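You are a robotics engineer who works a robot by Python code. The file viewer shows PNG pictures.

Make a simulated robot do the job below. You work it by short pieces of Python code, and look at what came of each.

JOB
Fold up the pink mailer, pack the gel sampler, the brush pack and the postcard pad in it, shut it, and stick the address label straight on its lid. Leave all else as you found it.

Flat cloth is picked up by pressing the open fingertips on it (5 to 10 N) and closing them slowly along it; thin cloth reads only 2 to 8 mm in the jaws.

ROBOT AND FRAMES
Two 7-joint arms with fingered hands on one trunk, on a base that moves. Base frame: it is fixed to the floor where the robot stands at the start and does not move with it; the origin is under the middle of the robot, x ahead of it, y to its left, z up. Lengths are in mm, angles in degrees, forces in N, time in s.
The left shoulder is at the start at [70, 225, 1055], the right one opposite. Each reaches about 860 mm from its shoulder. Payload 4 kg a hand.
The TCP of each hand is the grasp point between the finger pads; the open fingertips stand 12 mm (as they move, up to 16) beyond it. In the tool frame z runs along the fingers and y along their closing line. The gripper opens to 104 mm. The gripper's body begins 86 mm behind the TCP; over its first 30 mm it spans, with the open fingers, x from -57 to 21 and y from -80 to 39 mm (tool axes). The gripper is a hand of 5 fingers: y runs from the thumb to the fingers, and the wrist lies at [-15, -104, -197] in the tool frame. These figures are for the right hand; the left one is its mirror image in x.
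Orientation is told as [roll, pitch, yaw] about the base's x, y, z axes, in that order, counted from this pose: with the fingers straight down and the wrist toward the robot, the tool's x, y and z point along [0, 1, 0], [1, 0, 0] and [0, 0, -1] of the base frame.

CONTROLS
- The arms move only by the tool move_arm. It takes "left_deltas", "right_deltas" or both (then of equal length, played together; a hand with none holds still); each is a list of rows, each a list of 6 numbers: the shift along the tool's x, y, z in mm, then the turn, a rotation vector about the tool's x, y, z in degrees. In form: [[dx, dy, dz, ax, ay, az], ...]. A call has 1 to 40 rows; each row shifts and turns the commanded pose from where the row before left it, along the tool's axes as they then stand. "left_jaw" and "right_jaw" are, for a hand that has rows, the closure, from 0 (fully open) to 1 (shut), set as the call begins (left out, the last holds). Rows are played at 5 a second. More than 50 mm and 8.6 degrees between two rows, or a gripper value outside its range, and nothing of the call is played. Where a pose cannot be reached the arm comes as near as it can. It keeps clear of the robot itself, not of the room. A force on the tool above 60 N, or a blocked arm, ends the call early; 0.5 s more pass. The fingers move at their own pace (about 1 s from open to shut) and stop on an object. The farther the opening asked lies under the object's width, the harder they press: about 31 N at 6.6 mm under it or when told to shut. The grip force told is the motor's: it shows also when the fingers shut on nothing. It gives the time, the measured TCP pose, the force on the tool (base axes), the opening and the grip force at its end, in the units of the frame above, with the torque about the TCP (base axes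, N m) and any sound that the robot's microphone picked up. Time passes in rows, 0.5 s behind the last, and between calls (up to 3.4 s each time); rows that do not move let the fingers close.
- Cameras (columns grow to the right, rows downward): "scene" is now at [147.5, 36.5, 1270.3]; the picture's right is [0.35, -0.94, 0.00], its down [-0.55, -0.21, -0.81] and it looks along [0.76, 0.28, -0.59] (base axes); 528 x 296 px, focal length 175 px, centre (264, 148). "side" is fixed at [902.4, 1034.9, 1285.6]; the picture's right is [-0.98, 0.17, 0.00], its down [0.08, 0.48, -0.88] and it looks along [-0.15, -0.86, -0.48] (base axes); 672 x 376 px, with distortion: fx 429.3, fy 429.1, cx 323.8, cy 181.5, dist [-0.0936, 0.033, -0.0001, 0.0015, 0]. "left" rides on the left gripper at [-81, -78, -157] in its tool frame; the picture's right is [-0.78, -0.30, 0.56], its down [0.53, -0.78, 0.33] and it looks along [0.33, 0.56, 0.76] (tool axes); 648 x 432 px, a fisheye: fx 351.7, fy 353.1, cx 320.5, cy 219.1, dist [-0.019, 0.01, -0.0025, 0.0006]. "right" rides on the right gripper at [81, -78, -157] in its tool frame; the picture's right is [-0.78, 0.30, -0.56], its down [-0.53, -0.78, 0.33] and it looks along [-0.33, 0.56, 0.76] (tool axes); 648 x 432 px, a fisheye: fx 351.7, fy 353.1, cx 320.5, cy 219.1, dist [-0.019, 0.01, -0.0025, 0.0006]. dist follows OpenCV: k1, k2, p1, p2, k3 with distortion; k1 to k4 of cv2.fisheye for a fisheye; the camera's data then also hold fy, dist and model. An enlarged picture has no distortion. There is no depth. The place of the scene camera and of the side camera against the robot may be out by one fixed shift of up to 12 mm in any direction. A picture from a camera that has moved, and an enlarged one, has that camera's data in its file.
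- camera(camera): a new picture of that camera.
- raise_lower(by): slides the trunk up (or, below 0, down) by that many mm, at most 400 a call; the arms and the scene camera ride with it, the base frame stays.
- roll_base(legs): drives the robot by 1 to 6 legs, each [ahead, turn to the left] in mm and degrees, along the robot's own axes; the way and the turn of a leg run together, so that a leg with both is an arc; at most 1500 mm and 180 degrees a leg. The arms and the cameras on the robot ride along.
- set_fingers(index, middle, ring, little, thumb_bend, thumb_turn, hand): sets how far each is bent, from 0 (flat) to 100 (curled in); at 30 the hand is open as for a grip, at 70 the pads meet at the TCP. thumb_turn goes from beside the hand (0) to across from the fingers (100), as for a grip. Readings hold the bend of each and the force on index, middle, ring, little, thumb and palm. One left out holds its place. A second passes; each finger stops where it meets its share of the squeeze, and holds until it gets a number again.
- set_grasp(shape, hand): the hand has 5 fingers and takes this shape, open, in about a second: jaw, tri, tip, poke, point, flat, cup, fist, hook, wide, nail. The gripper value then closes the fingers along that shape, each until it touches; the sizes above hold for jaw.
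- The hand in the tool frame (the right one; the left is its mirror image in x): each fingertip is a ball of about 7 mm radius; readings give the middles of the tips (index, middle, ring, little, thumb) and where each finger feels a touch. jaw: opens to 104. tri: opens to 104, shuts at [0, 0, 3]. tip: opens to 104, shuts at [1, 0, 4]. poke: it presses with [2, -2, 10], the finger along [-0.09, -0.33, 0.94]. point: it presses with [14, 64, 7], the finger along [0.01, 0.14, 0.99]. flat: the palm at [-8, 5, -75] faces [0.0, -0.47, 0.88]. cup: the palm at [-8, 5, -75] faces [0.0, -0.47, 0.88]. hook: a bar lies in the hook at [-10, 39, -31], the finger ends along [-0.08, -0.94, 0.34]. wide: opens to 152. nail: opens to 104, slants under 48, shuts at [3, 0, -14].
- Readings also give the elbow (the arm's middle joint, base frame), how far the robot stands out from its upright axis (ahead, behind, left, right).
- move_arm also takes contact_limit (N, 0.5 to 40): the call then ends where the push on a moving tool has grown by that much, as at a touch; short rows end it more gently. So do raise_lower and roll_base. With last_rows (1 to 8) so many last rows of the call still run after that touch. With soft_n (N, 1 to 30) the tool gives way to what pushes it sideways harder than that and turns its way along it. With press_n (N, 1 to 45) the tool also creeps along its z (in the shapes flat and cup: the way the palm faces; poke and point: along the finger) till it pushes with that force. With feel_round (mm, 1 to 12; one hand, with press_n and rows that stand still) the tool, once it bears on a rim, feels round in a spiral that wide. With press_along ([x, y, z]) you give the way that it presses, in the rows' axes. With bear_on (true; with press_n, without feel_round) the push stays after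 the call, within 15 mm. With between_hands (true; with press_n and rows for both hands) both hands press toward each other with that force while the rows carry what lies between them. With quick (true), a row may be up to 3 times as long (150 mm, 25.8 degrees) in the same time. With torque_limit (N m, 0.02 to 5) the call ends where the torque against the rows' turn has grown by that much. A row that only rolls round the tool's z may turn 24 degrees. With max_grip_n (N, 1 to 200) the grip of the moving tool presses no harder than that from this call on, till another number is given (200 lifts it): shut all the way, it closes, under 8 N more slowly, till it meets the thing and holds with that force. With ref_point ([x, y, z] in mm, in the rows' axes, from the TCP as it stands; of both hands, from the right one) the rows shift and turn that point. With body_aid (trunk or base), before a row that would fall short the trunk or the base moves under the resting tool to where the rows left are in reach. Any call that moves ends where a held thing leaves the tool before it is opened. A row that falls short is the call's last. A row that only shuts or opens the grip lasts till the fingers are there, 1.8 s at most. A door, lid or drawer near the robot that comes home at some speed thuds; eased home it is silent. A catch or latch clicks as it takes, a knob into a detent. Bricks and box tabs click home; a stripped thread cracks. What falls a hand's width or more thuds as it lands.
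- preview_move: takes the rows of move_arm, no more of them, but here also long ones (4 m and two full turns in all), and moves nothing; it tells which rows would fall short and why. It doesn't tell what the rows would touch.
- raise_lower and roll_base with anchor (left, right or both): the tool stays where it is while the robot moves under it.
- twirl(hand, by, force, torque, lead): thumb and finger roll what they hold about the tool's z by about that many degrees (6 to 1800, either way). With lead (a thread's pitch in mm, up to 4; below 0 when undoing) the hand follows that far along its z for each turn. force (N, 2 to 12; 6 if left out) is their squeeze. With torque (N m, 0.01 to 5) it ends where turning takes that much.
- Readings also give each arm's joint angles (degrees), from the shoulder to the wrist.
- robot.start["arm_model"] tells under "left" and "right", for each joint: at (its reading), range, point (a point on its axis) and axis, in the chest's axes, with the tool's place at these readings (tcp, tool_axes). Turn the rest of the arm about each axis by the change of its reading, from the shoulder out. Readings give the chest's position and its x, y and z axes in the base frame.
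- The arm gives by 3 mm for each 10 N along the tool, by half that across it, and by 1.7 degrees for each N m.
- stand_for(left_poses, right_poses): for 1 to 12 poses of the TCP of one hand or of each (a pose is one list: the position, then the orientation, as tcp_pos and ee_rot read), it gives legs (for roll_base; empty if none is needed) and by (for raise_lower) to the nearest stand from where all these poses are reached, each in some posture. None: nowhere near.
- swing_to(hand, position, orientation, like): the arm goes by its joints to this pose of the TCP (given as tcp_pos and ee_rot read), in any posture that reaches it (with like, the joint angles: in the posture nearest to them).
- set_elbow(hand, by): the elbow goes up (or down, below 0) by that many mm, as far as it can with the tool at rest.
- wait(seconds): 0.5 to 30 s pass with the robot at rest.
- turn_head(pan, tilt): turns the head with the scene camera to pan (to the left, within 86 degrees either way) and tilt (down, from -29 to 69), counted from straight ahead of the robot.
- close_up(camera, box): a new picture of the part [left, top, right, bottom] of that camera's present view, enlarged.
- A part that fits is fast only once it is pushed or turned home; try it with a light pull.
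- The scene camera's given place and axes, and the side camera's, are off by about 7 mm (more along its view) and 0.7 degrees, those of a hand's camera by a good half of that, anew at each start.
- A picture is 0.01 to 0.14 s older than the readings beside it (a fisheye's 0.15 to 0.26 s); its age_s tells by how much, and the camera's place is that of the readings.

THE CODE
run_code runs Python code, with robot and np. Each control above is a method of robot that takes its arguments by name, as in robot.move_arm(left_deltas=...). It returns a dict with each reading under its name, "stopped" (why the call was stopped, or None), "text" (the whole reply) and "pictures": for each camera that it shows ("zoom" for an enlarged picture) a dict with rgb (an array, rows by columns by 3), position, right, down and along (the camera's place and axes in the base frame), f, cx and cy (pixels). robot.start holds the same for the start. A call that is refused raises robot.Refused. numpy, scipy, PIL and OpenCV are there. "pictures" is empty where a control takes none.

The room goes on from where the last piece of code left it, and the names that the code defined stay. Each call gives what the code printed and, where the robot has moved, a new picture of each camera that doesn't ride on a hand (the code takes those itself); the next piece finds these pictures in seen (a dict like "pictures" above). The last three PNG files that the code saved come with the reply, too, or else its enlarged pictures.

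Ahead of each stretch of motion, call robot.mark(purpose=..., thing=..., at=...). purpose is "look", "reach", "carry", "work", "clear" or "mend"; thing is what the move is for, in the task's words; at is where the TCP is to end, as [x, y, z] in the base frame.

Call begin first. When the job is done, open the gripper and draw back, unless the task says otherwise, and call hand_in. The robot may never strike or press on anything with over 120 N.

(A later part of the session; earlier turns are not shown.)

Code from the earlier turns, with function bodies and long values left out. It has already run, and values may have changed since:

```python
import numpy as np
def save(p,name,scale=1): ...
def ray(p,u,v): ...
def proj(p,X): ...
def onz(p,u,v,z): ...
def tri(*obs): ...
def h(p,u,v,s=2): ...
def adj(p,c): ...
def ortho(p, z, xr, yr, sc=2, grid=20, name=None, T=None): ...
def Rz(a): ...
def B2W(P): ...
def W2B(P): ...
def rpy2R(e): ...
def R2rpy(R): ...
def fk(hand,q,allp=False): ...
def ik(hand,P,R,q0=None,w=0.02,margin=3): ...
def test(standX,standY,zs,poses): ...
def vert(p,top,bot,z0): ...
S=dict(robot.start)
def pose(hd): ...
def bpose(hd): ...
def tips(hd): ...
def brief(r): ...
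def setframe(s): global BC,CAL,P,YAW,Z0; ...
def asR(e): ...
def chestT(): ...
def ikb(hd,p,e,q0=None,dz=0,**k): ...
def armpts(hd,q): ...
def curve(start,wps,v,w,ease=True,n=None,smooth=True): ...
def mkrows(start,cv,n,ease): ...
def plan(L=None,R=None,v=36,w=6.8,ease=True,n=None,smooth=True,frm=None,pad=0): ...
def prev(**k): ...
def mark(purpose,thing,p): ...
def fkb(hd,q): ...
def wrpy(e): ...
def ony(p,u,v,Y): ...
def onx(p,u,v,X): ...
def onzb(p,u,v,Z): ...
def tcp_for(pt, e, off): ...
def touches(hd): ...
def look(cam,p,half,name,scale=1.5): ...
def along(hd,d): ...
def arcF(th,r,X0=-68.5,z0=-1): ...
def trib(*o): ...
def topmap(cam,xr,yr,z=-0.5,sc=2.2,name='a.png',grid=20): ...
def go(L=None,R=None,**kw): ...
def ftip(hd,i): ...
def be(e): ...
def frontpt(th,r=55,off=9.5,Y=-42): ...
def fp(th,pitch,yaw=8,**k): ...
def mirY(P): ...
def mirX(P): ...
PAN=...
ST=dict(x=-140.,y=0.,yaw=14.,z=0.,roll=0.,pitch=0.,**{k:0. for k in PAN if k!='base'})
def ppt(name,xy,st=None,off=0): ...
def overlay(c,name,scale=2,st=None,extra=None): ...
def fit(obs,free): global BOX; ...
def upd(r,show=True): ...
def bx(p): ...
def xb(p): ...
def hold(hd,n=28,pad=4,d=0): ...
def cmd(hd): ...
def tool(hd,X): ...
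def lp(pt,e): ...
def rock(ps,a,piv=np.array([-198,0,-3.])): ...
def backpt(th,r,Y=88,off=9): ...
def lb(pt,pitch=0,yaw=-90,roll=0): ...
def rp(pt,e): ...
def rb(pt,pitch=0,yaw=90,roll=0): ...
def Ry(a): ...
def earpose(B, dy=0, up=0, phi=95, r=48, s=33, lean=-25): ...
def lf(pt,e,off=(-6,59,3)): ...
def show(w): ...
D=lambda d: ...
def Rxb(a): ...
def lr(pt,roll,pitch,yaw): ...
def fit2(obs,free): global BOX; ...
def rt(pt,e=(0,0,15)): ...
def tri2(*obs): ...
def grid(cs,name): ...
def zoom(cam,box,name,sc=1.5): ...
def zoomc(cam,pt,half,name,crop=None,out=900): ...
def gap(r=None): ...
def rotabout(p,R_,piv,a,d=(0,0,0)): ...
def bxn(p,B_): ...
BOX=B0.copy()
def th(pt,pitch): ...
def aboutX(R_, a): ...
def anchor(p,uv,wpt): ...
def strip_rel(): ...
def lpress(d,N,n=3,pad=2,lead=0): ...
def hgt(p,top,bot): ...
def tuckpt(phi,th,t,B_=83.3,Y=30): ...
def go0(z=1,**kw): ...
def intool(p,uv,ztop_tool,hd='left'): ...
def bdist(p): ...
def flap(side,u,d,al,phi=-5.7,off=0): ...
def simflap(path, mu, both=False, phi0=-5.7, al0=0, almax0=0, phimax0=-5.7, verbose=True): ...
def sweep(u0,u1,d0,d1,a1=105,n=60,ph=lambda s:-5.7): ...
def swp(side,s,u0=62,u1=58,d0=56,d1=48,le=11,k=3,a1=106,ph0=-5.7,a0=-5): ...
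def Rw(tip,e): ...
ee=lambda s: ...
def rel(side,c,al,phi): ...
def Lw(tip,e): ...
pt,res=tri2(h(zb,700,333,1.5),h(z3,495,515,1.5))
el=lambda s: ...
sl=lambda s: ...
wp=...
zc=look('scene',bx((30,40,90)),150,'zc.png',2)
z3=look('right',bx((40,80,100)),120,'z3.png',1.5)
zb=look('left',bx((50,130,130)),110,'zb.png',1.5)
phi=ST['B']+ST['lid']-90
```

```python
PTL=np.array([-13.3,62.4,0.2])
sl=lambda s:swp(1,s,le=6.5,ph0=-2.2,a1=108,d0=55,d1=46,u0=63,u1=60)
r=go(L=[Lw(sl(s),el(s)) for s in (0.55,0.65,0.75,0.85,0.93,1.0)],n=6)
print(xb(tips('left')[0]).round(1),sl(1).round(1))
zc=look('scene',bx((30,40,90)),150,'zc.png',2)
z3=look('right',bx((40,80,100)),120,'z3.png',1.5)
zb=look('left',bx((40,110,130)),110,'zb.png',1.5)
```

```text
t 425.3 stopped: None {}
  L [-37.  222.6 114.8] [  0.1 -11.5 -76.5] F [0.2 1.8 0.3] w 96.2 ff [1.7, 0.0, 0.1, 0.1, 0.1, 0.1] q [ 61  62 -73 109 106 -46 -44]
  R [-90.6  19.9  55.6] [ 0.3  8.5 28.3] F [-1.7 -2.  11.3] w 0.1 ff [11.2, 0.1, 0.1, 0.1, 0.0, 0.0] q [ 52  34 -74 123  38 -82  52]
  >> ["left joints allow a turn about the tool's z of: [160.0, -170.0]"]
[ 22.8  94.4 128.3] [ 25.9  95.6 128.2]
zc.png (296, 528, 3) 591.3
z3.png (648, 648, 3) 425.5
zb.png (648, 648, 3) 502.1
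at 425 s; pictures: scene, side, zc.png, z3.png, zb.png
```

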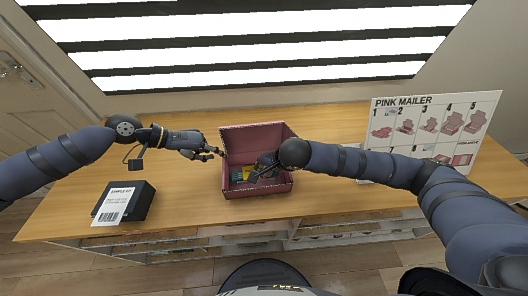

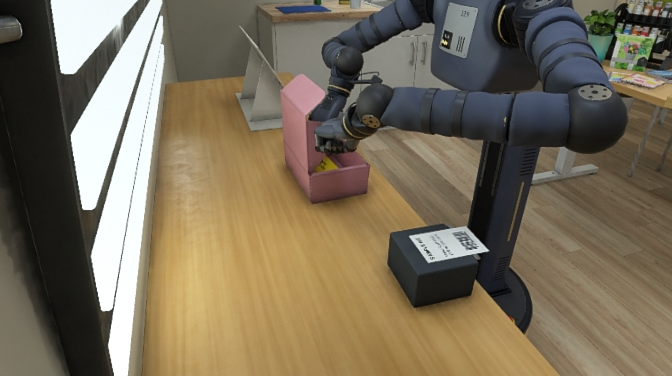

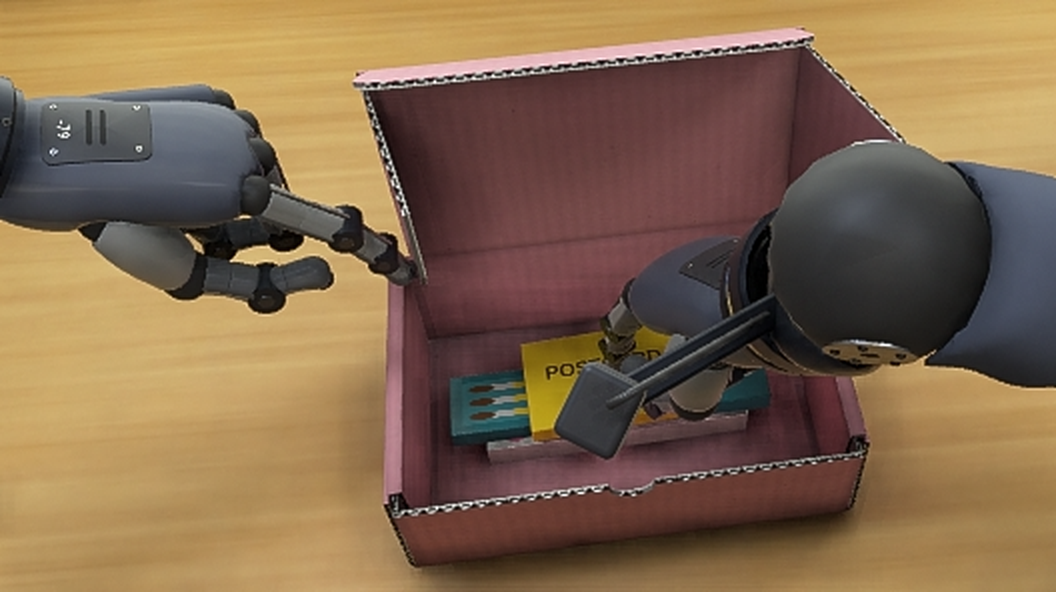

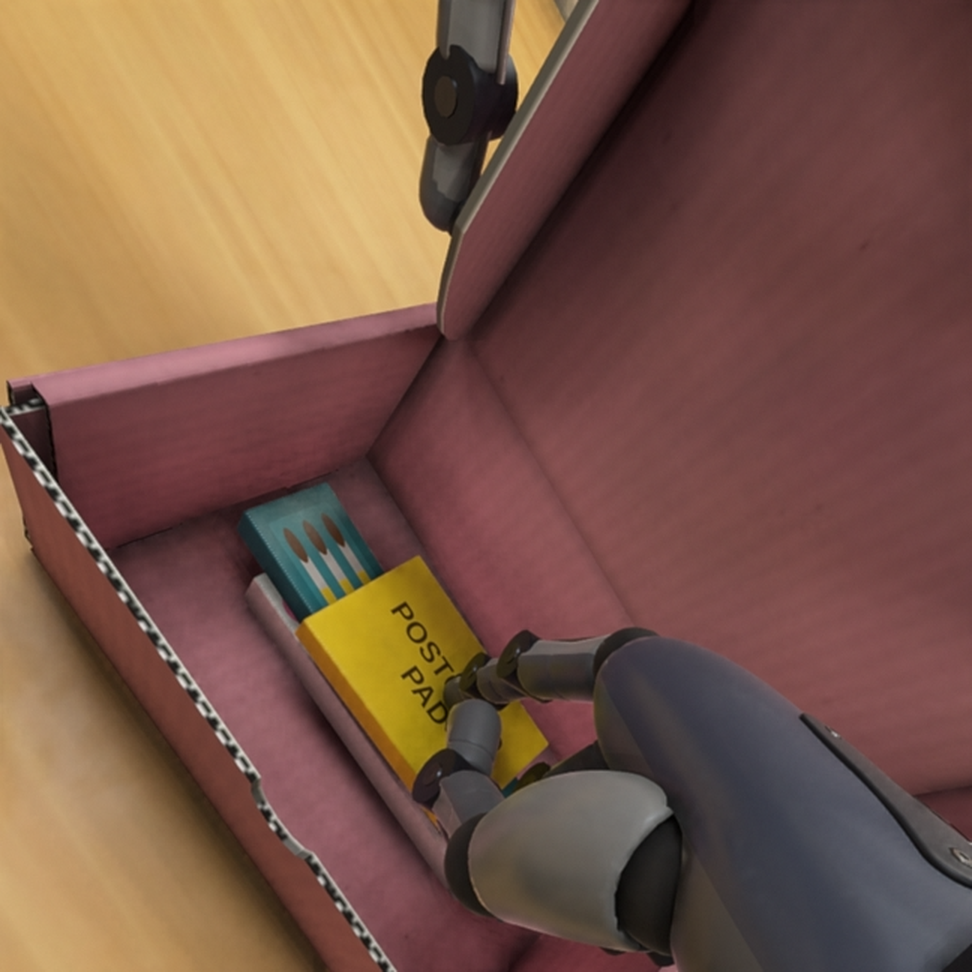

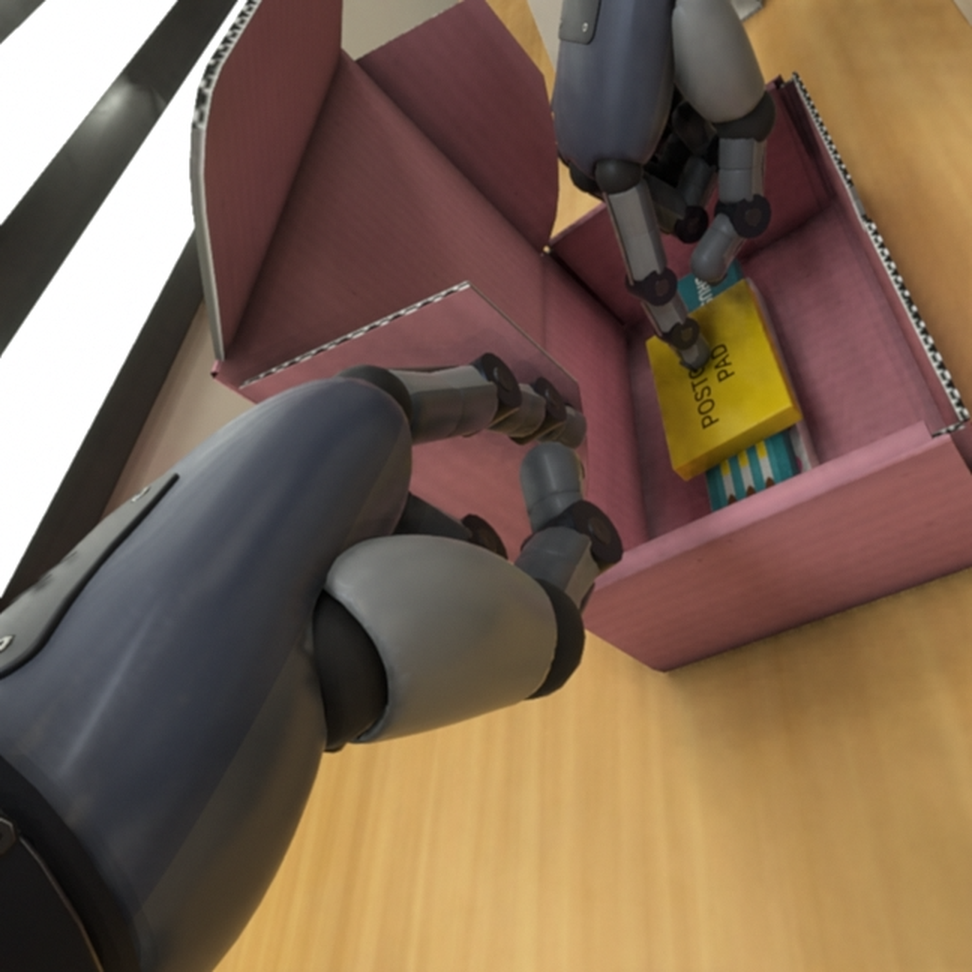

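```python
ST['dL']=105
fit2([('dL',(246,165),h(zb,468,284,1.5),-1.2),('dL',(200,165),h(zb,579,383,1.5),-1.2),('dL',(246,165),h(zc,405,216,2),-1.2),('dL',(200,165),h(zc,424,284,2),-1.2),('dL',(200,165),h(z3,456,234,1.5),-1.2),('lid',(276,102),h(zb,215,375,1.5),-1.2),('lid',(276,102),h(zc,356,73,2),-1.2),('lid',(276,-102),h(zc,804,29,2),-1.2)],['lid','dL'])
phi=ST['B']+ST['lid']-90; print('phi',phi)
print(rel(1,xb(tips('left')[0]),ST['dL'],phi), S.get('left_touch'))
ST['dR']=55
fit2([('dR',(246,-165),h(zb,484,-1,1.5),-1.2),('dR',(200,-165),h(zb,542,73,1.5),-1.2)],['dR'])
for u0,u1,d in [(95,95,36),(96,90,36),(100,92,30),(95,88,42)]:
    pa=[flap(-1,u0,d,a,1,8.2) for a in np.linspace(50,93,20)]+[flap(-1,u0+(u1-u0)*s,d,93,1+58*s,8.2) for s in np.linspace(0,1,40)]
    for mu in(0.3,0.5,0.9):
        o=simflap(pa,mu,both=True,phi0=0,al0=55,almax0=106,phimax0=6)
        slide=np.max(2*np.abs(o[:,4])-0.4*(2-2*o[:,6]))
        print((u0,u1,d),mu,'after squeeze',o[19,:4].round(0),'end',o[-1,:4].round(0),'slide margin %.2f'%slide,'Fz max %.2f'%(2*o[:,6].max()),'ztip',pa[-1][2].round(0))
```

```text
{'lid': 6.4, 'dL': 105.6} res [2.2 3.2 2.  1.1 2.  2.8 2.2 1.3]
phi -0.3304520111583997
[56.2 54.2  7.3] [[-10.5, 68.4, 5.2], None, None, None, None]
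{'dR': 56.0} res [1.8 5.4]
(95, 95, 36) 0.3 after squeeze [ 4. 90. 97. 31.] end [ 7. 91. 30. 97.] slide margin -0.03 Fz max 0.53 ztip 90.0
(95, 95, 36) 0.5 after squeeze [ 2. 90. 96. 35.] end [ 9. 91. 33. 96.] slide margin -0.26 Fz max 0.70 ztip 90.0
(95, 95, 36) 0.9 after squeeze [ 1. 90. 95. 37.] end [17. 91. 46. 90.] slide margin -0.21 Fz max 0.81 ztip 90.0
(96, 90, 36) 0.3 after squeeze [ 4. 90. 98. 31.] end [ 7. 91. 27. 93.] slide margin -0.03 Fz max 0.52 ztip 87.0
(96, 90, 36) 0.5 after squeeze [ 2. 90. 97. 35.] end [ 9. 91. 30. 92.] slide margin -0.28 Fz max 0.69 ztip 87.0
(96, 90, 36) 0.9 after squeeze [ 1. 90. 96. 37.] end [17. 91. 43. 87.] slide margin -0.21 Fz max 0.80 ztip 87.0
(100, 92, 30) 0.3 after squeeze [ 19.  64. 105.   2.] end [76. 64. 97.  5.] slide margin 0.14 Fz max 0.13 ztip 93.0
(100, 92, 30) 0.5 after squeeze [  2.  89. 100.  29.] end [10. 91. 38. 89.] slide margin -0.25 Fz max 0.70 ztip 93.0
(100, 92, 30) 0.9 after squeeze [  1.  89. 100.  31.] end [21. 91. 54. 81.] slide margin -0.20 Fz max 0.80 ztip 93.0
(95, 88, 42) 0.3 after squeeze [ 4. 91. 97. 38.] end [ 5. 91. 18. 96.] slide margin -0.15 Fz max 0.52 ztip 81.0
(95, 88, 42) 0.5 after squeeze [ 2. 91. 96. 41.] end [ 7. 91. 21. 95.] slide margin -0.32 Fz max 0.67 ztip 81.0
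(95, 88, 42) 0.9 after squeeze [ 1. 91. 95. 43.] end [14. 91. 32. 92.] slide margin -0.25 Fz max 0.79 ztip 81.0
at 425 s; pictures: none, as the robot has not moved
```

```python
for u0,u1,d in [(95,92,36),(95,88,42)]:
    pa=[flap(-1,u0,d,a,1,8.2) for a in np.linspace(50,94,90)]+[flap(-1,u0+(u1-u0)*s,d,94,1+58*s,8.2) for s in np.linspace(0,1,330)]
    for mu in(0.3,0.5,0.9):
        o=simflap(pa,mu,both=True,phi0=0,al0=55,almax0=106,phimax0=6)
        slide=np.max(2*np.abs(o[:,4])-0.4*(2-2*o[:,6]))
        print((u0,u1,d),mu,'after squeeze',o[89,:4].round(0),'end',o[-1].round(1),'slide margin %.2f'%slide,'ztip',pa[-1][2].round(0))
```

```text
(95, 92, 36) 0.3 after squeeze [ 3. 91. 96. 33.] end [30.2 91.4 63.1 76.1 -0.   1.5 -0.4] slide margin -0.00 ztip 88.0
(95, 92, 36) 0.5 after squeeze [ 1. 91. 95. 37.] end [57.  91.2 90.7 39.5  0.4  3.4 -1.1] slide margin -0.11 ztip 88.0
(95, 92, 36) 0.9 after squeeze [ 1. 91. 95. 37.] end [58.4 91.1 91.6 37.3  2.6  3.6 -1.4] slide margin 3.19 ztip 88.0
(95, 88, 42) 0.3 after squeeze [ 2. 92. 96. 40.] end [15.9 91.6 35.2 91.   0.   0.8 -0.2] slide margin -0.11 ztip 81.0
(95, 88, 42) 0.5 after squeeze [ 1. 92. 95. 43.] end [49.6 91.8 79.9 56.1  0.1  2.3 -0.9] slide margin -0.13 ztip 81.0
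(95, 88, 42) 0.9 after squeeze [ 0. 92. 95. 43.] end [58.1 91.8 87.3 43.7  2.2  3.1 -1.2] slide margin 2.56 ztip 81.0
at 425 s; pictures: none, as the robot has not moved
```

```python
eL=(0,-8,-82); eR2=(0,-8,82)
mark('reach','left dust flap of the mailer',Lw(flap(1,96,42,55,0,12),eL)[0])
r=go(L=[Lw(flap(1,60,51,85,0,9),(0,-11,-80)),Lw(flap(1,70,48,62,0,11),(0,-9,-81)),Lw(flap(1,96,42,55,0,12),eL)],n=5)
RW=[Rw((4,-4,72),(0,10,25)),Rw((-16,-52,106),(0,7,32)),Rw((-22,-108,135),(0,2,48)),Rw((-4,-153,158),(0,-4,66)),Rw((30,-157,167),(0,-7,78)),Rw(flap(-1,96,42,55,0,14),eR2)]
mark('reach','right dust flap of the mailer',RW[-1][0])
r=go(R=RW,n=13,frm={'right':cmd('right')})
print(xb(tips('left')[0]).round(1),xb(tips('right')[0]).round(1))
zc=look('scene',bx((30,0,110)),130,'zc.png',2)
z3=look('right',bx((40,-110,140)),110,'z3.png',1.5)
zb=look('left',bx((40,110,140)),110,'zb.png',1.5)
```

```text
t 427.5 stopped: None {}
  L [ -9.5 266.4 159.6] [  0.1  -8.4 -78.7] F [-0.3  0.1  0.4] w 0.0 ff [0.0, 0.1, 0.0, 0.1, 0.1, 0.1] q [ 66  62 -69 102 112 -59 -49]
  R [-90.9  20.   54.7] [ 0.3  8.5 28.3] F [-0.6 -1.7 11.5] w 96.1 ff [11.4, 0.1, 0.1, 0.0, 0.0, 0.1] q [ 52  34 -74 123  37 -82  52]
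  >> ["left joints allow a turn about the tool's z of: [150.0, -180.0]"]
t 430.6 stopped: None {}
  L [ -9.  265.5 157.6] [  0.   -8.2 -78.6] F [ 0.3  0.6 -1.2] w 0.0 ff [0.1, 0.0, 0.0, 0.1, 0.1, 0.0] q [ 66  62 -69 102 112 -59 -49]
  R [  16.2 -134.6  158.9] [ 1.5 -7.1 85.1] F [-0.5 -0.5 -0.4] w 0.0 ff [0.0, 0.0, 0.0, 0.1, 0.0, 0.0] q [ 61  52 -57  91 109 -74 -55]
  >> ["right joints allow a turn about the tool's z of: [200.0, -130.0]"]
[ 50.8 135.6 166.4] [  52.2 -138.8  167.4]
zc.png (296, 528, 3) 660.8
z3.png (648, 648, 3) 586.2
zb.png (648, 648, 3) 596.6
at 431 s; pictures: scene, side, zc.png, z3.png, zb.png
```

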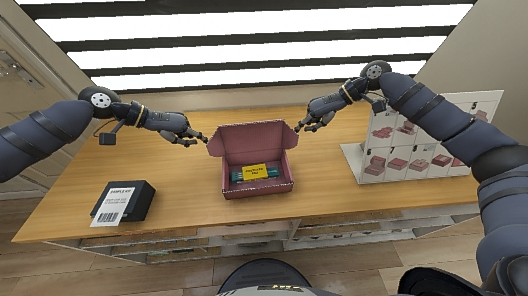

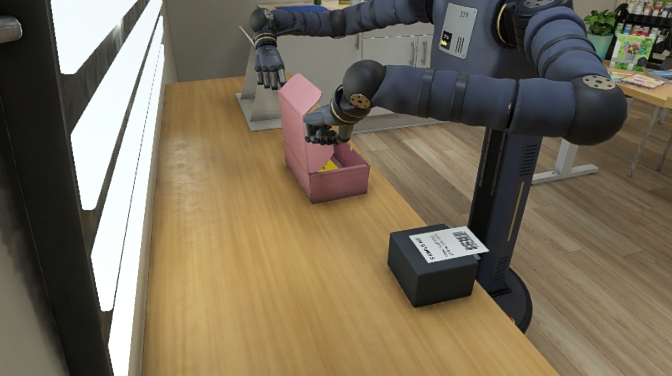

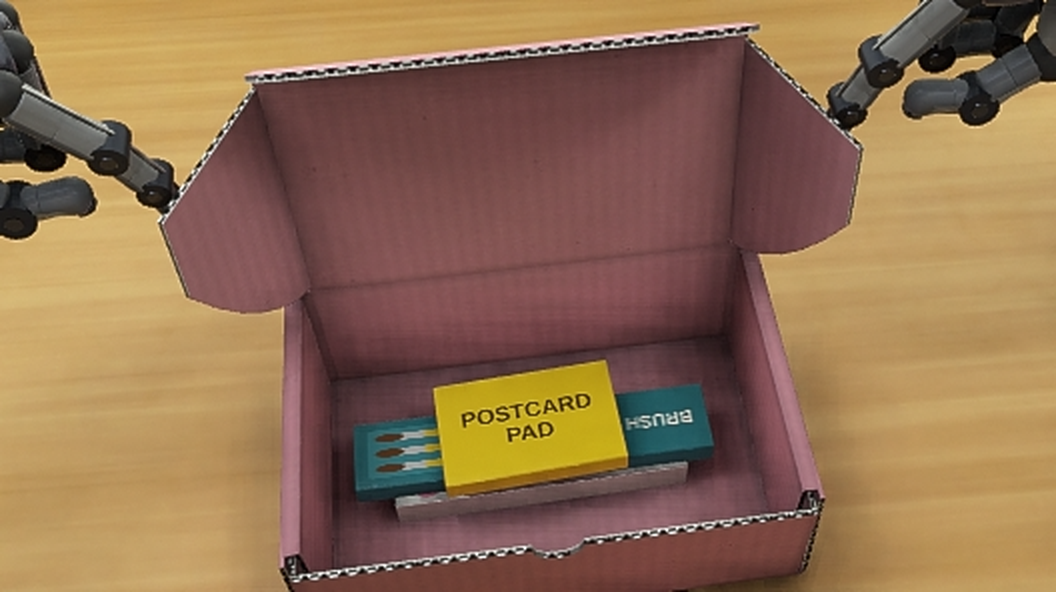

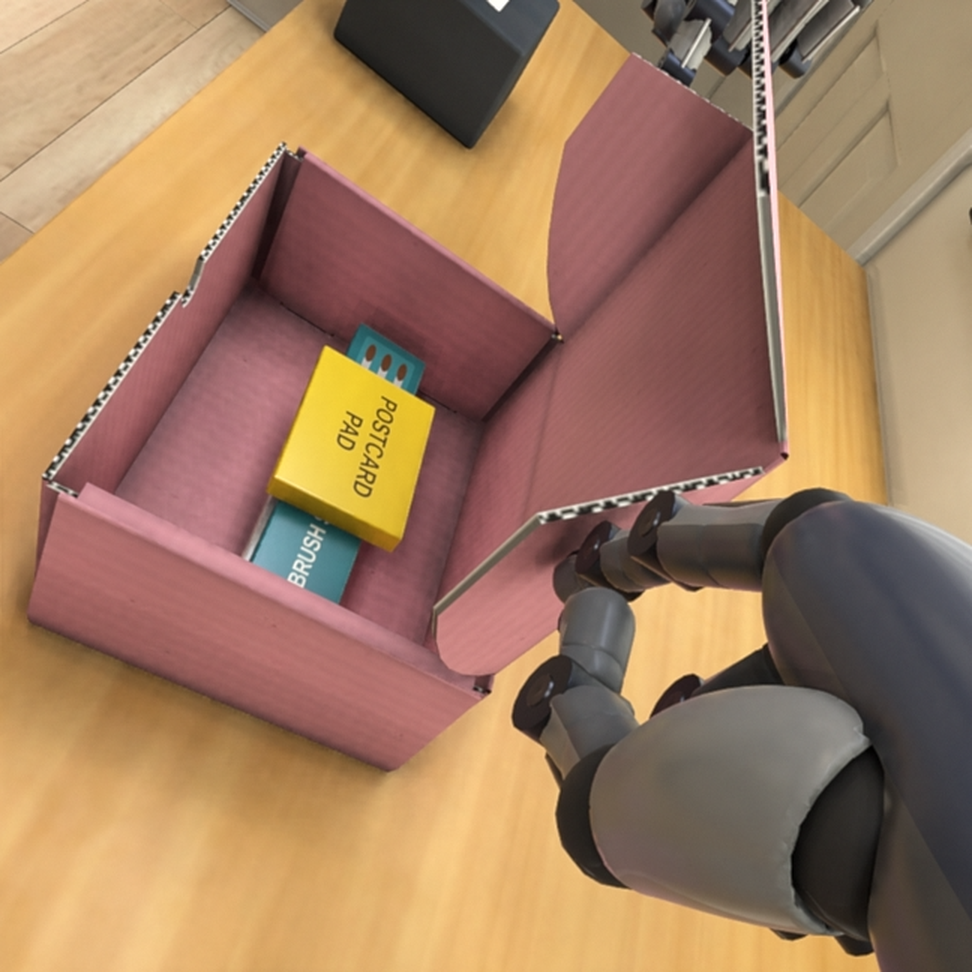

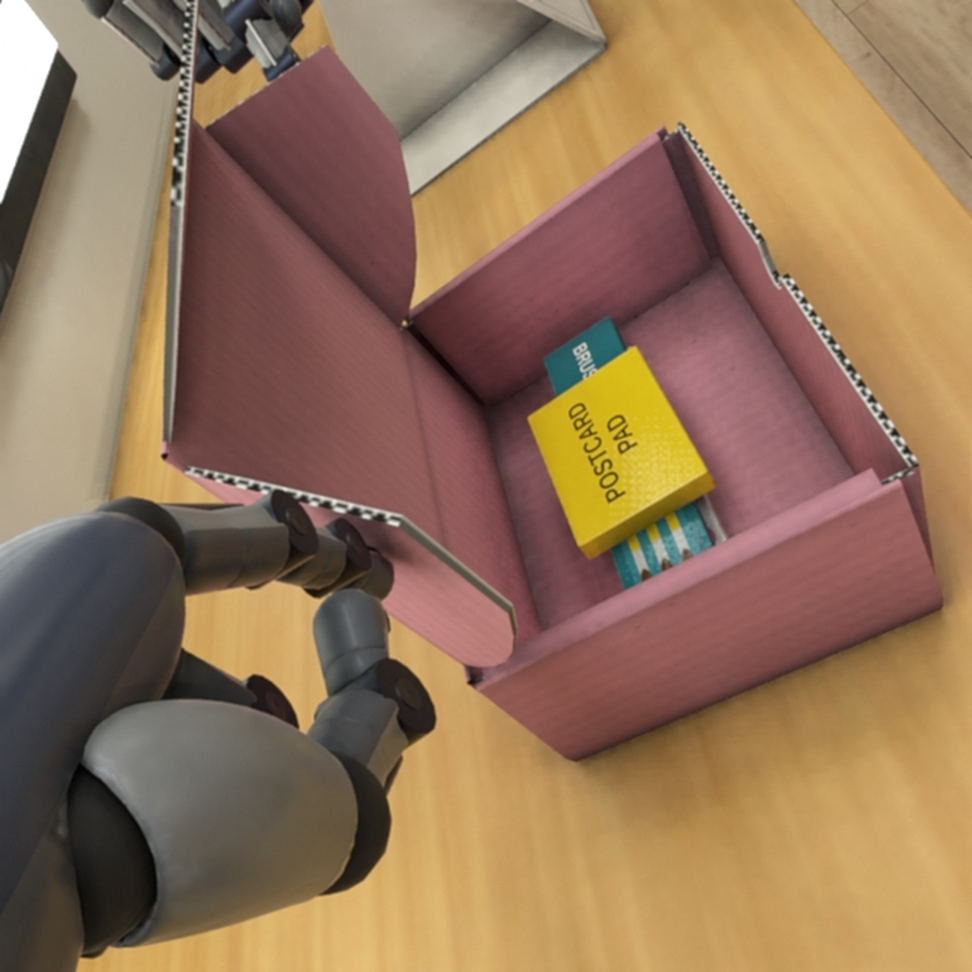

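```python
ST['dL']=55; ST['dR']=55
fit2([('dL',(246,165),h(zb,402,520,1.5),-1.2),('dL',(200,165),h(zb,513,606,1.5),-1.2),('dL',(246,165),h(zc,161,221,2),-1.2),('dL',(200,165),h(zc,187,296,2),-1.2),('dR',(246,-165),h(z3,540,518,1.5),-1.2),('dR',(200,-165),h(z3,435,611,1.5),-1.2),('dR',(246,-165),h(zc,861,149,2),-1.2),('dR',(200,-165),h(zc,851,221,2),-1.2),('lid',(276,102),h(zb,164,455,1.5),-1.2),('lid',(276,-102),h(z3,785,456,1.5),-1.2),
('F',(-142,110),h(zb,917,466,1.5),-1.2),('F',(-142,-110),h(zb,681,124,1.5),-1.2),('F',(-142,110),h(z3,283,145,1.5),-1.2),('F',(-142,-110),h(z3,45,477,1.5),-1.2)],['lid','dL','dR','x','y','yaw','F'])
phi=ST['B']+ST['lid']-90; print('phi',phi)
print(rel(1,xb(tips('left')[0]),ST['dL'],phi),rel(-1,xb(tips('right')[0]),ST['dR'],phi))
```

```text
{'lid': 1.3, 'dL': 51.0, 'dR': 53.4, 'x': -58.4, 'y': 62.8, 'yaw': 3.1, 'F': 91.2} res [1.4 2.1 1.3 3.  2.2 1.  1.9 4.9 2.  4.3 1.9 1.8 2.5 1.8]
phi -5.438990651314668
[92.2 45.8  8. ] [93.4 42.9 12.1]
at 431 s; pictures: none, as the robot has not moved
```

```python
print(PAN['base'],PAN['oL'],PAN['sL'],PAN['iL'])
for nm,c,uv in[('FL',zb,(941,606)),('RL',zb,(575,759)),('FR',z3,(29,620)),('RR',z3,(389,771))]: print(nm,onzb(*h(c,*uv,1.5),-2.5).round(1))
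for nm,a,b in [('F top L',h(zb,917,466,1.5),h(z3,283,145,1.5)),('F top R',h(zb,681,124,1.5),h(z3,45,477,1.5)),('F top L sc',h(zb,917,466,1.5),h(zc,285,582,2)),('F top R sc',h(zc,822,510,2),h(z3,45,477,1.5)),('hingeL',h(zb,471,682,1.5),h(z3,558,337,1.5)),('hingeR',h(zb,404,323,1.5),h(z3,488,691,1.5)),('lid L',h(zb,164,455,1.5),h(zc,249,84,2)),('lid R',h(z3,785,456,1.5),h(zc,752,36,2))]:
    p,res=tri2(a,b); print(nm,p.round(1),res)
```

```text
(None, None, None, [(-69, -111), (-69, 111), (69, 111), (69, -111)]) ('base', (0, 111), (1, 0, 0), [(-70, 111), (-70, 186), (70, 186), (70, 111)]) ('oL', (0, 186), (1, 0, 0), [(-67, 186), (-67, 192), (67, 192), (67, 186)]) ('sL', (0, 192), (1, 0, 0), [(-67, 192), (-62.5, 262.5), (-48, 262.5), (-47, 266), (-25, 266), (-24, 262.5), (24, 262.5), (25, 266), (47, 266), (48, 262.5), (62.5, 262.5), (67, 192)])
FL [-123.4  169.3   -2.5]
RL [ 14.3 176.3  -2.5]
FR [-114.7  -51.1   -2.5]
RR [ 22.7 -43.1  -2.5]
F top L [-131.9  167.2   71. ] [1.8, 1.8]
F top R [-119.5  -49.8   72.3] [1.5, 1.5]
F top L sc [-130.6  170.9   74.2] [1.2, 1.2]
F top R sc [-119.7  -51.1   75.1] [1.0, 1.0]
hingeL [ 13.  176.4  72.4] [3.2, 3.2]
hingeR [ 25.8 -41.2  72.9] [0.9, 0.9]
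lid L [ 22.2 171.2 206.1] [1.5, 1.5]
lid R [ 32.3 -33.6 204.7] [0.5, 0.5]
at 431 s; pictures: none, as the robot has not moved
```

```python
ST.update(x=-52.3,y=63.0,yaw=3.0,F=85.5,B=83.8)
fit2([('dL',(246,165),h(zb,402,520,1.5),-1.2),('dL',(200,165),h(zb,513,606,1.5),-1.2),('dL',(246,165),h(zc,161,221,2),-1.2),('dL',(200,165),h(zc,187,296,2),-1.2),('dR',(246,-165),h(z3,540,518,1.5),-1.2),('dR',(200,-165),h(z3,435,611,1.5),-1.2),('dR',(246,-165),h(zc,861,149,2),-1.2),('dR',(200,-165),h(zc,851,221,2),-1.2),('lid',(276,102),h(zb,164,455,1.5),-1.2),('lid',(276,-102),h(z3,785,456,1.5),-1.2)],['lid','dL','dR'])
phi=ST['B']+ST['lid']-90; print('phi',phi,BOX)
print(rel(1,xb(tips('left')[0]),ST['dL'],phi),rel(-1,xb(tips('right')[0]),ST['dR'],phi))
pts=[(95,41,58,-1.5),(95.5,39,70,-0.5),(96,36.5,83,0),(96,34.5,94,0.5)]
LW=[Lw(flap(1,u,d,a,p_,7.5),eL) for u,d,a,p_ in pts]; RW=[Rw(flap(-1,u,d,a,p_,10),eR2) for u,d,a,p_ in pts]
mark('work','dust flaps of the mailer',RW[-1][0])
r=go(L=LW,R=RW,n=6)
print(xb(tips('left')[0]).round(1),xb(tips('right')[0]).round(1),S.get('left_touch'),S.get('right_touch'))
zc=look('scene',bx((30,0,110)),130,'zc.png',2)
z3=look('right',bx((30,-90,130)),120,'z3.png',1.5)
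zb=look('left',bx((30,90,130)),120,'zb.png',1.5)
```

```text
{'lid': 3.2, 'dL': 51.9, 'dR': 54.3} res [1.8 3.  2.4 3.2 2.2 2.8 2.6 4.8 1.5 4.2]
phi -3.0304953780854333 [-52.3  63.    3. ]
[93.  47.6  7.4] [94.2 44.2 11.5]
t 432.3 stopped: None {}
  L [-14.6 236.8 159.8] [  0.1  -7.8 -79.1] F [-0.6  1.9  0.3] w 96.2 ff [1.8, 0.1, 0.0, 0.1, 0.0, 0.1] q [ 67  60 -70 105 108 -58 -43]
  R [   3.6 -109.9  159.5] [-0.1 -7.9 85.4] F [-0.7 -2.  -0.3] w 96.0 ff [1.3, 0.0, 0.0, 0.0, 0.0, 0.0] q [ 59  52 -56  96 107 -70 -52]
  >> ["left joints allow a turn about the tool's z of: [150.0, -180.0]", "right joints allow a turn about the tool's z of: [190.0, -140.0]"]
[ 41.1 108.8 168.2] [  40.3 -114.   168.5] [[-14.8, 69.1, 2.4], None, None, None, None] [[17.3, 67.6, -1.2], None, None, None, None]
zc.png (296, 528, 3) 661.6
z3.png (648, 648, 3) 532.6
zb.png (648, 648, 3) 546.3
at 432 s; pictures: scene, side, zc.png, z3.png, zb.png
```

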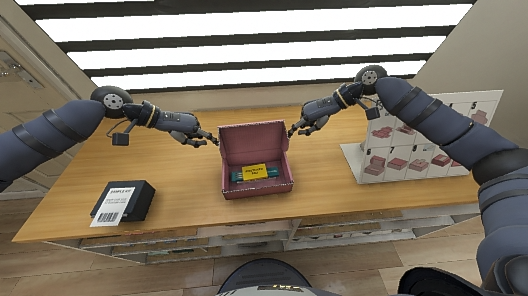

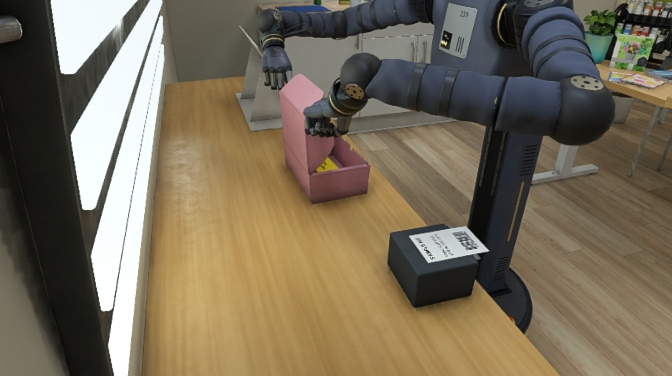

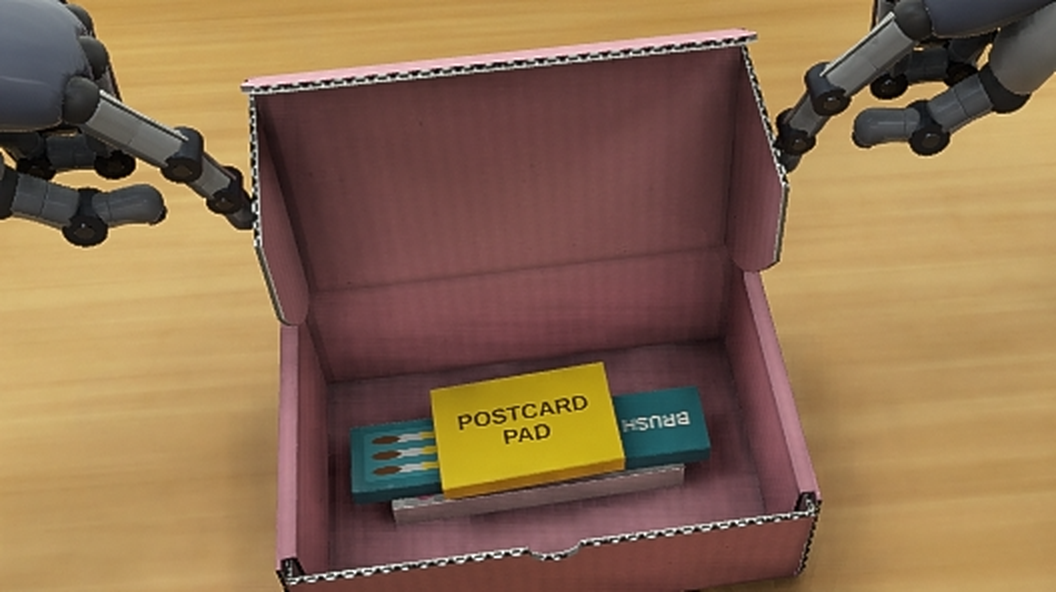

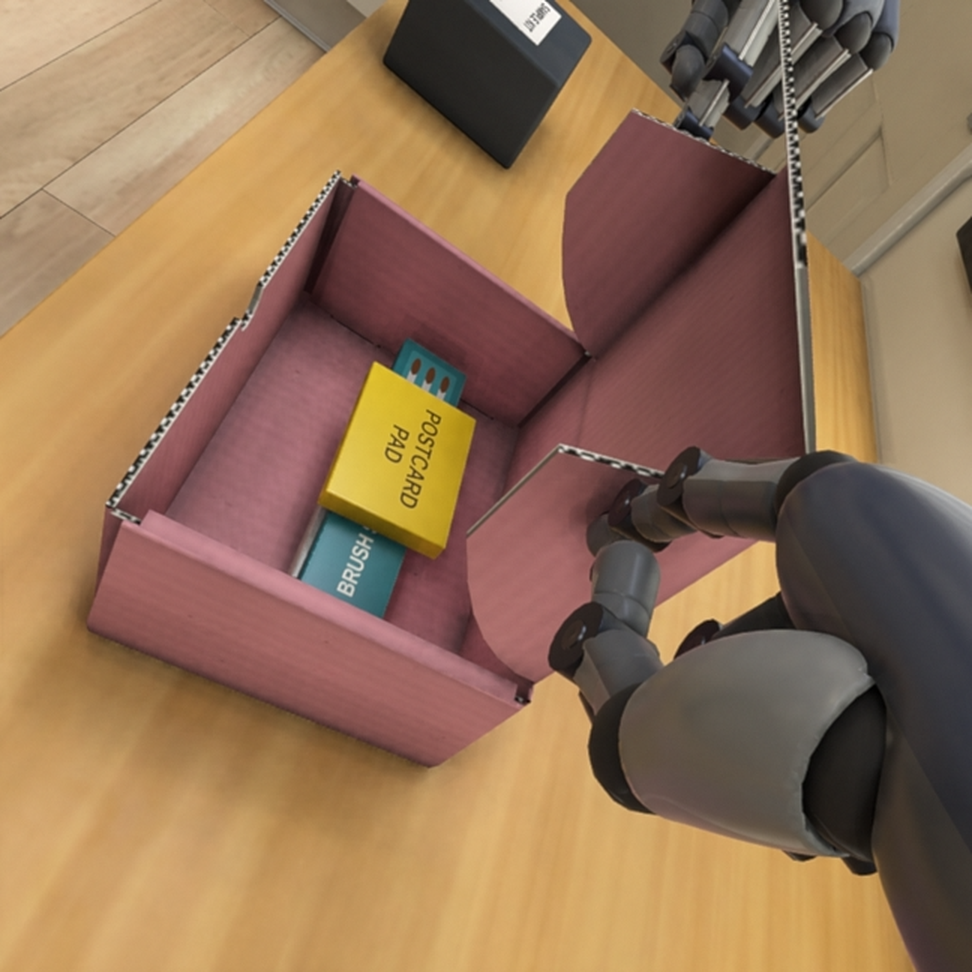

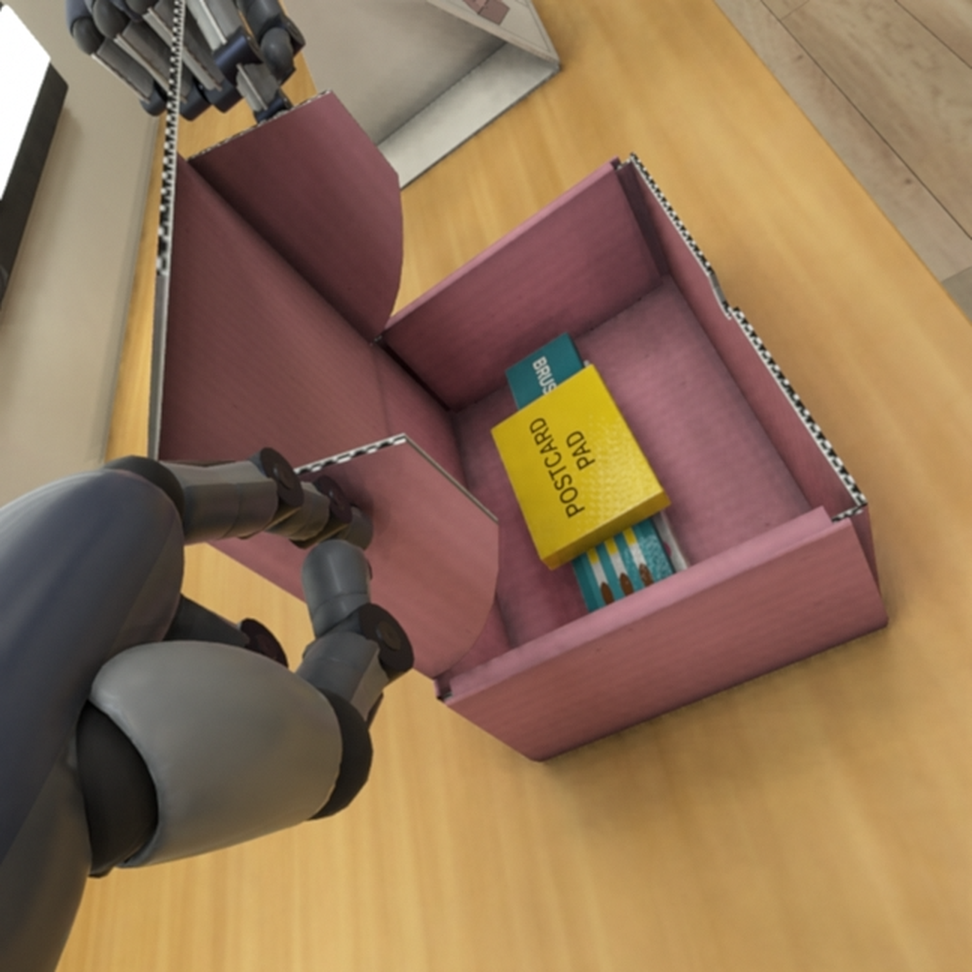

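```python
ST['dL']=90; ST['dR']=90
def tw(a,b): p,res=tri2(a,b); return xb(p).round(1),res
print('L top',tw(h(zb,405,436,1.5),h(z3,634,111,1.5)),tw(h(zb,405,436,1.5),h(zc,256,245,2)))
print('L bot',tw(h(zb,498,519,1.5),h(z3,567,193,1.5)),tw(h(zb,498,519,1.5),h(zc,277,309,2)))
print('R top',tw(h(z3,559,447,1.5),h(zb,331,91,1.5)),tw(h(z3,559,447,1.5),h(zc,786,187,2)))
print('R bot',tw(h(z3,468,531,1.5),h(zb,396,172,1.5)),tw(h(z3,468,531,1.5),h(zc,779,259,2)))
print('L root',tw(h(z3,779,170,1.5),h(zc,251,96,2)),'R root',tw(h(zb,189,160,1.5),h(zc,745,45,2)))
print('F L',tw(h(zb,864,504,1.5),h(z3,338,172,1.5)),'F R',tw(h(zb,632,154,1.5),h(z3,108,505,1.5)))
print('inner L',tw(h(zb,822,507,1.5),h(z3,352,187,1.5)),'inner R',tw(h(z3,150,511,1.5),h(zb,617,172,1.5)))
fit2([('dL',(246,165),h(zb,405,436,1.5),-1.2),('dL',(200,165),h(zb,498,519,1.5),-1.2),('dL',(246,165),h(zc,256,245,2),-1.2),('dL',(200,165),h(zc,277,309,2),-1.2),('dR',(246,-165),h(z3,559,447,1.5),-1.2),('dR',(200,-165),h(z3,468,531,1.5),-1.2),('dR',(246,-165),h(zc,786,187,2),-1.2),('dR',(200,-165),h(zc,779,259,2),-1.2),('dL',(270,102),h(zc,251,96,2),-1.2),('dR',(270,-102),h(zc,745,45,2),-1.2)],['lid','dL','dR'])
```

```text
L top (array([ 13.2, 103.3, 178.4]), [0.6, 0.6]) (array([ 14.7, 103.5, 180. ]), [1.5, 1.5])
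L bot (array([ 10.7, 103.1, 134.3]), [0.9, 0.9]) (array([ 13.2, 104.1, 138.2]), [3.0, 3.0])
R top (array([  14. , -105.2,  178.1]), [1.1, 1.1]) (array([  14.8, -105.2,  179.4]), [2.4, 2.4])
R bot (array([  11.9, -105.4,  134.7]), [1.3, 1.3]) (array([  12. , -106.3,  137.1]), [2.2, 2.2])
L root (array([ 75.2, 102.6, 200.7]), [1.5, 1.5]) R root (array([ 77.6, -99.5, 199.1]), [2.0, 2.0])
F L (array([-74.9, 109. ,  71.1]), [1.4, 1.4]) F R (array([ -74.4, -108.5,   71.6]), [1.2, 1.2])
inner L (array([-66.1, 104.4,  71.9]), [2.1, 2.1]) inner R (array([ -65. , -103.8,   71.4]), [0.7, 0.7])
{'lid': 4.4, 'dL': 89.6, 'dR': 87.6} res [2.9 3.8 2.2 5.6 3.9 4.7 2.3 3.8 1.8 1.9]
at 432 s; pictures: none, as the robot has not moved
```

```python
HG=np.array([76.3,0,71.8])
def swing(p,dphi,dr=0):
    v=np.array(p,float)-HG; y=v[1]; v[1]=0; rr=np.linalg.norm(v); a=np.arctan2(-v[0],v[2])+np.radians(dphi)
    return HG+[-(rr+dr)*np.sin(a),y,(rr+dr)*np.cos(a)]
L0=np.array([41.1,105.4,168.2]); R0_=np.array([40.6,-110.6+3,168.4])
LW=[Lw(swing(L0,a,-a/40),eL) for a in(1,6,13,20,26)]; RW=[Rw(swing(R0_,a,-a/40),eR2) for a in(1,6,13,20,26)]
mark('work','lid of the mailer',Rw(swing(R0_,58,-2),eR2)[0])
r=go(L=LW,R=RW,n=7)
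print(xb(tips('left')[0]).round(1),xb(tips('right')[0]).round(1),S.get('left_touch'),S.get('right_touch'))
zc=look('scene',bx((0,0,110)),130,'zc.png',2)
z3=look('right',bx((10,-90,110)),120,'z3.png',1.5)
zb=look('left',bx((10,90,110)),120,'zb.png',1.5)
```

```text
t 434.8 stopped: None {}
  L [-55.8 230.4 133.9] [ -0.6  -8.1 -79. ] F [-0.5 -0.3  0.3] w 96.2 ff [0.1, 0.0, 0.0, 0.1, 0.0, 0.0] q [ 62  64 -71 113 105 -52 -41]
  R [ -35.6 -111.5  132.3] [-0.1 -7.8 84.9] F [-0.1  0.2  0.1] w 0.0 ff [0.0, 0.0, 0.0, 0.0, 0.0, 0.0] q [ 54  58 -58 105 106 -64 -51]
  >> ["left joints allow a turn about the tool's z of: [160.0, -170.0]", "right joints allow a turn about the tool's z of: [180.0, -150.0]"]
[ -0.2 104.7 142.8] [   2.  -111.7  140.8] None None
zc.png (296, 528, 3) 642.7
z3.png (648, 648, 3) 549.2
zb.png (648, 648, 3) 571.7
at 435 s; pictures: scene, side, zc.png, z3.png, zb.png
```

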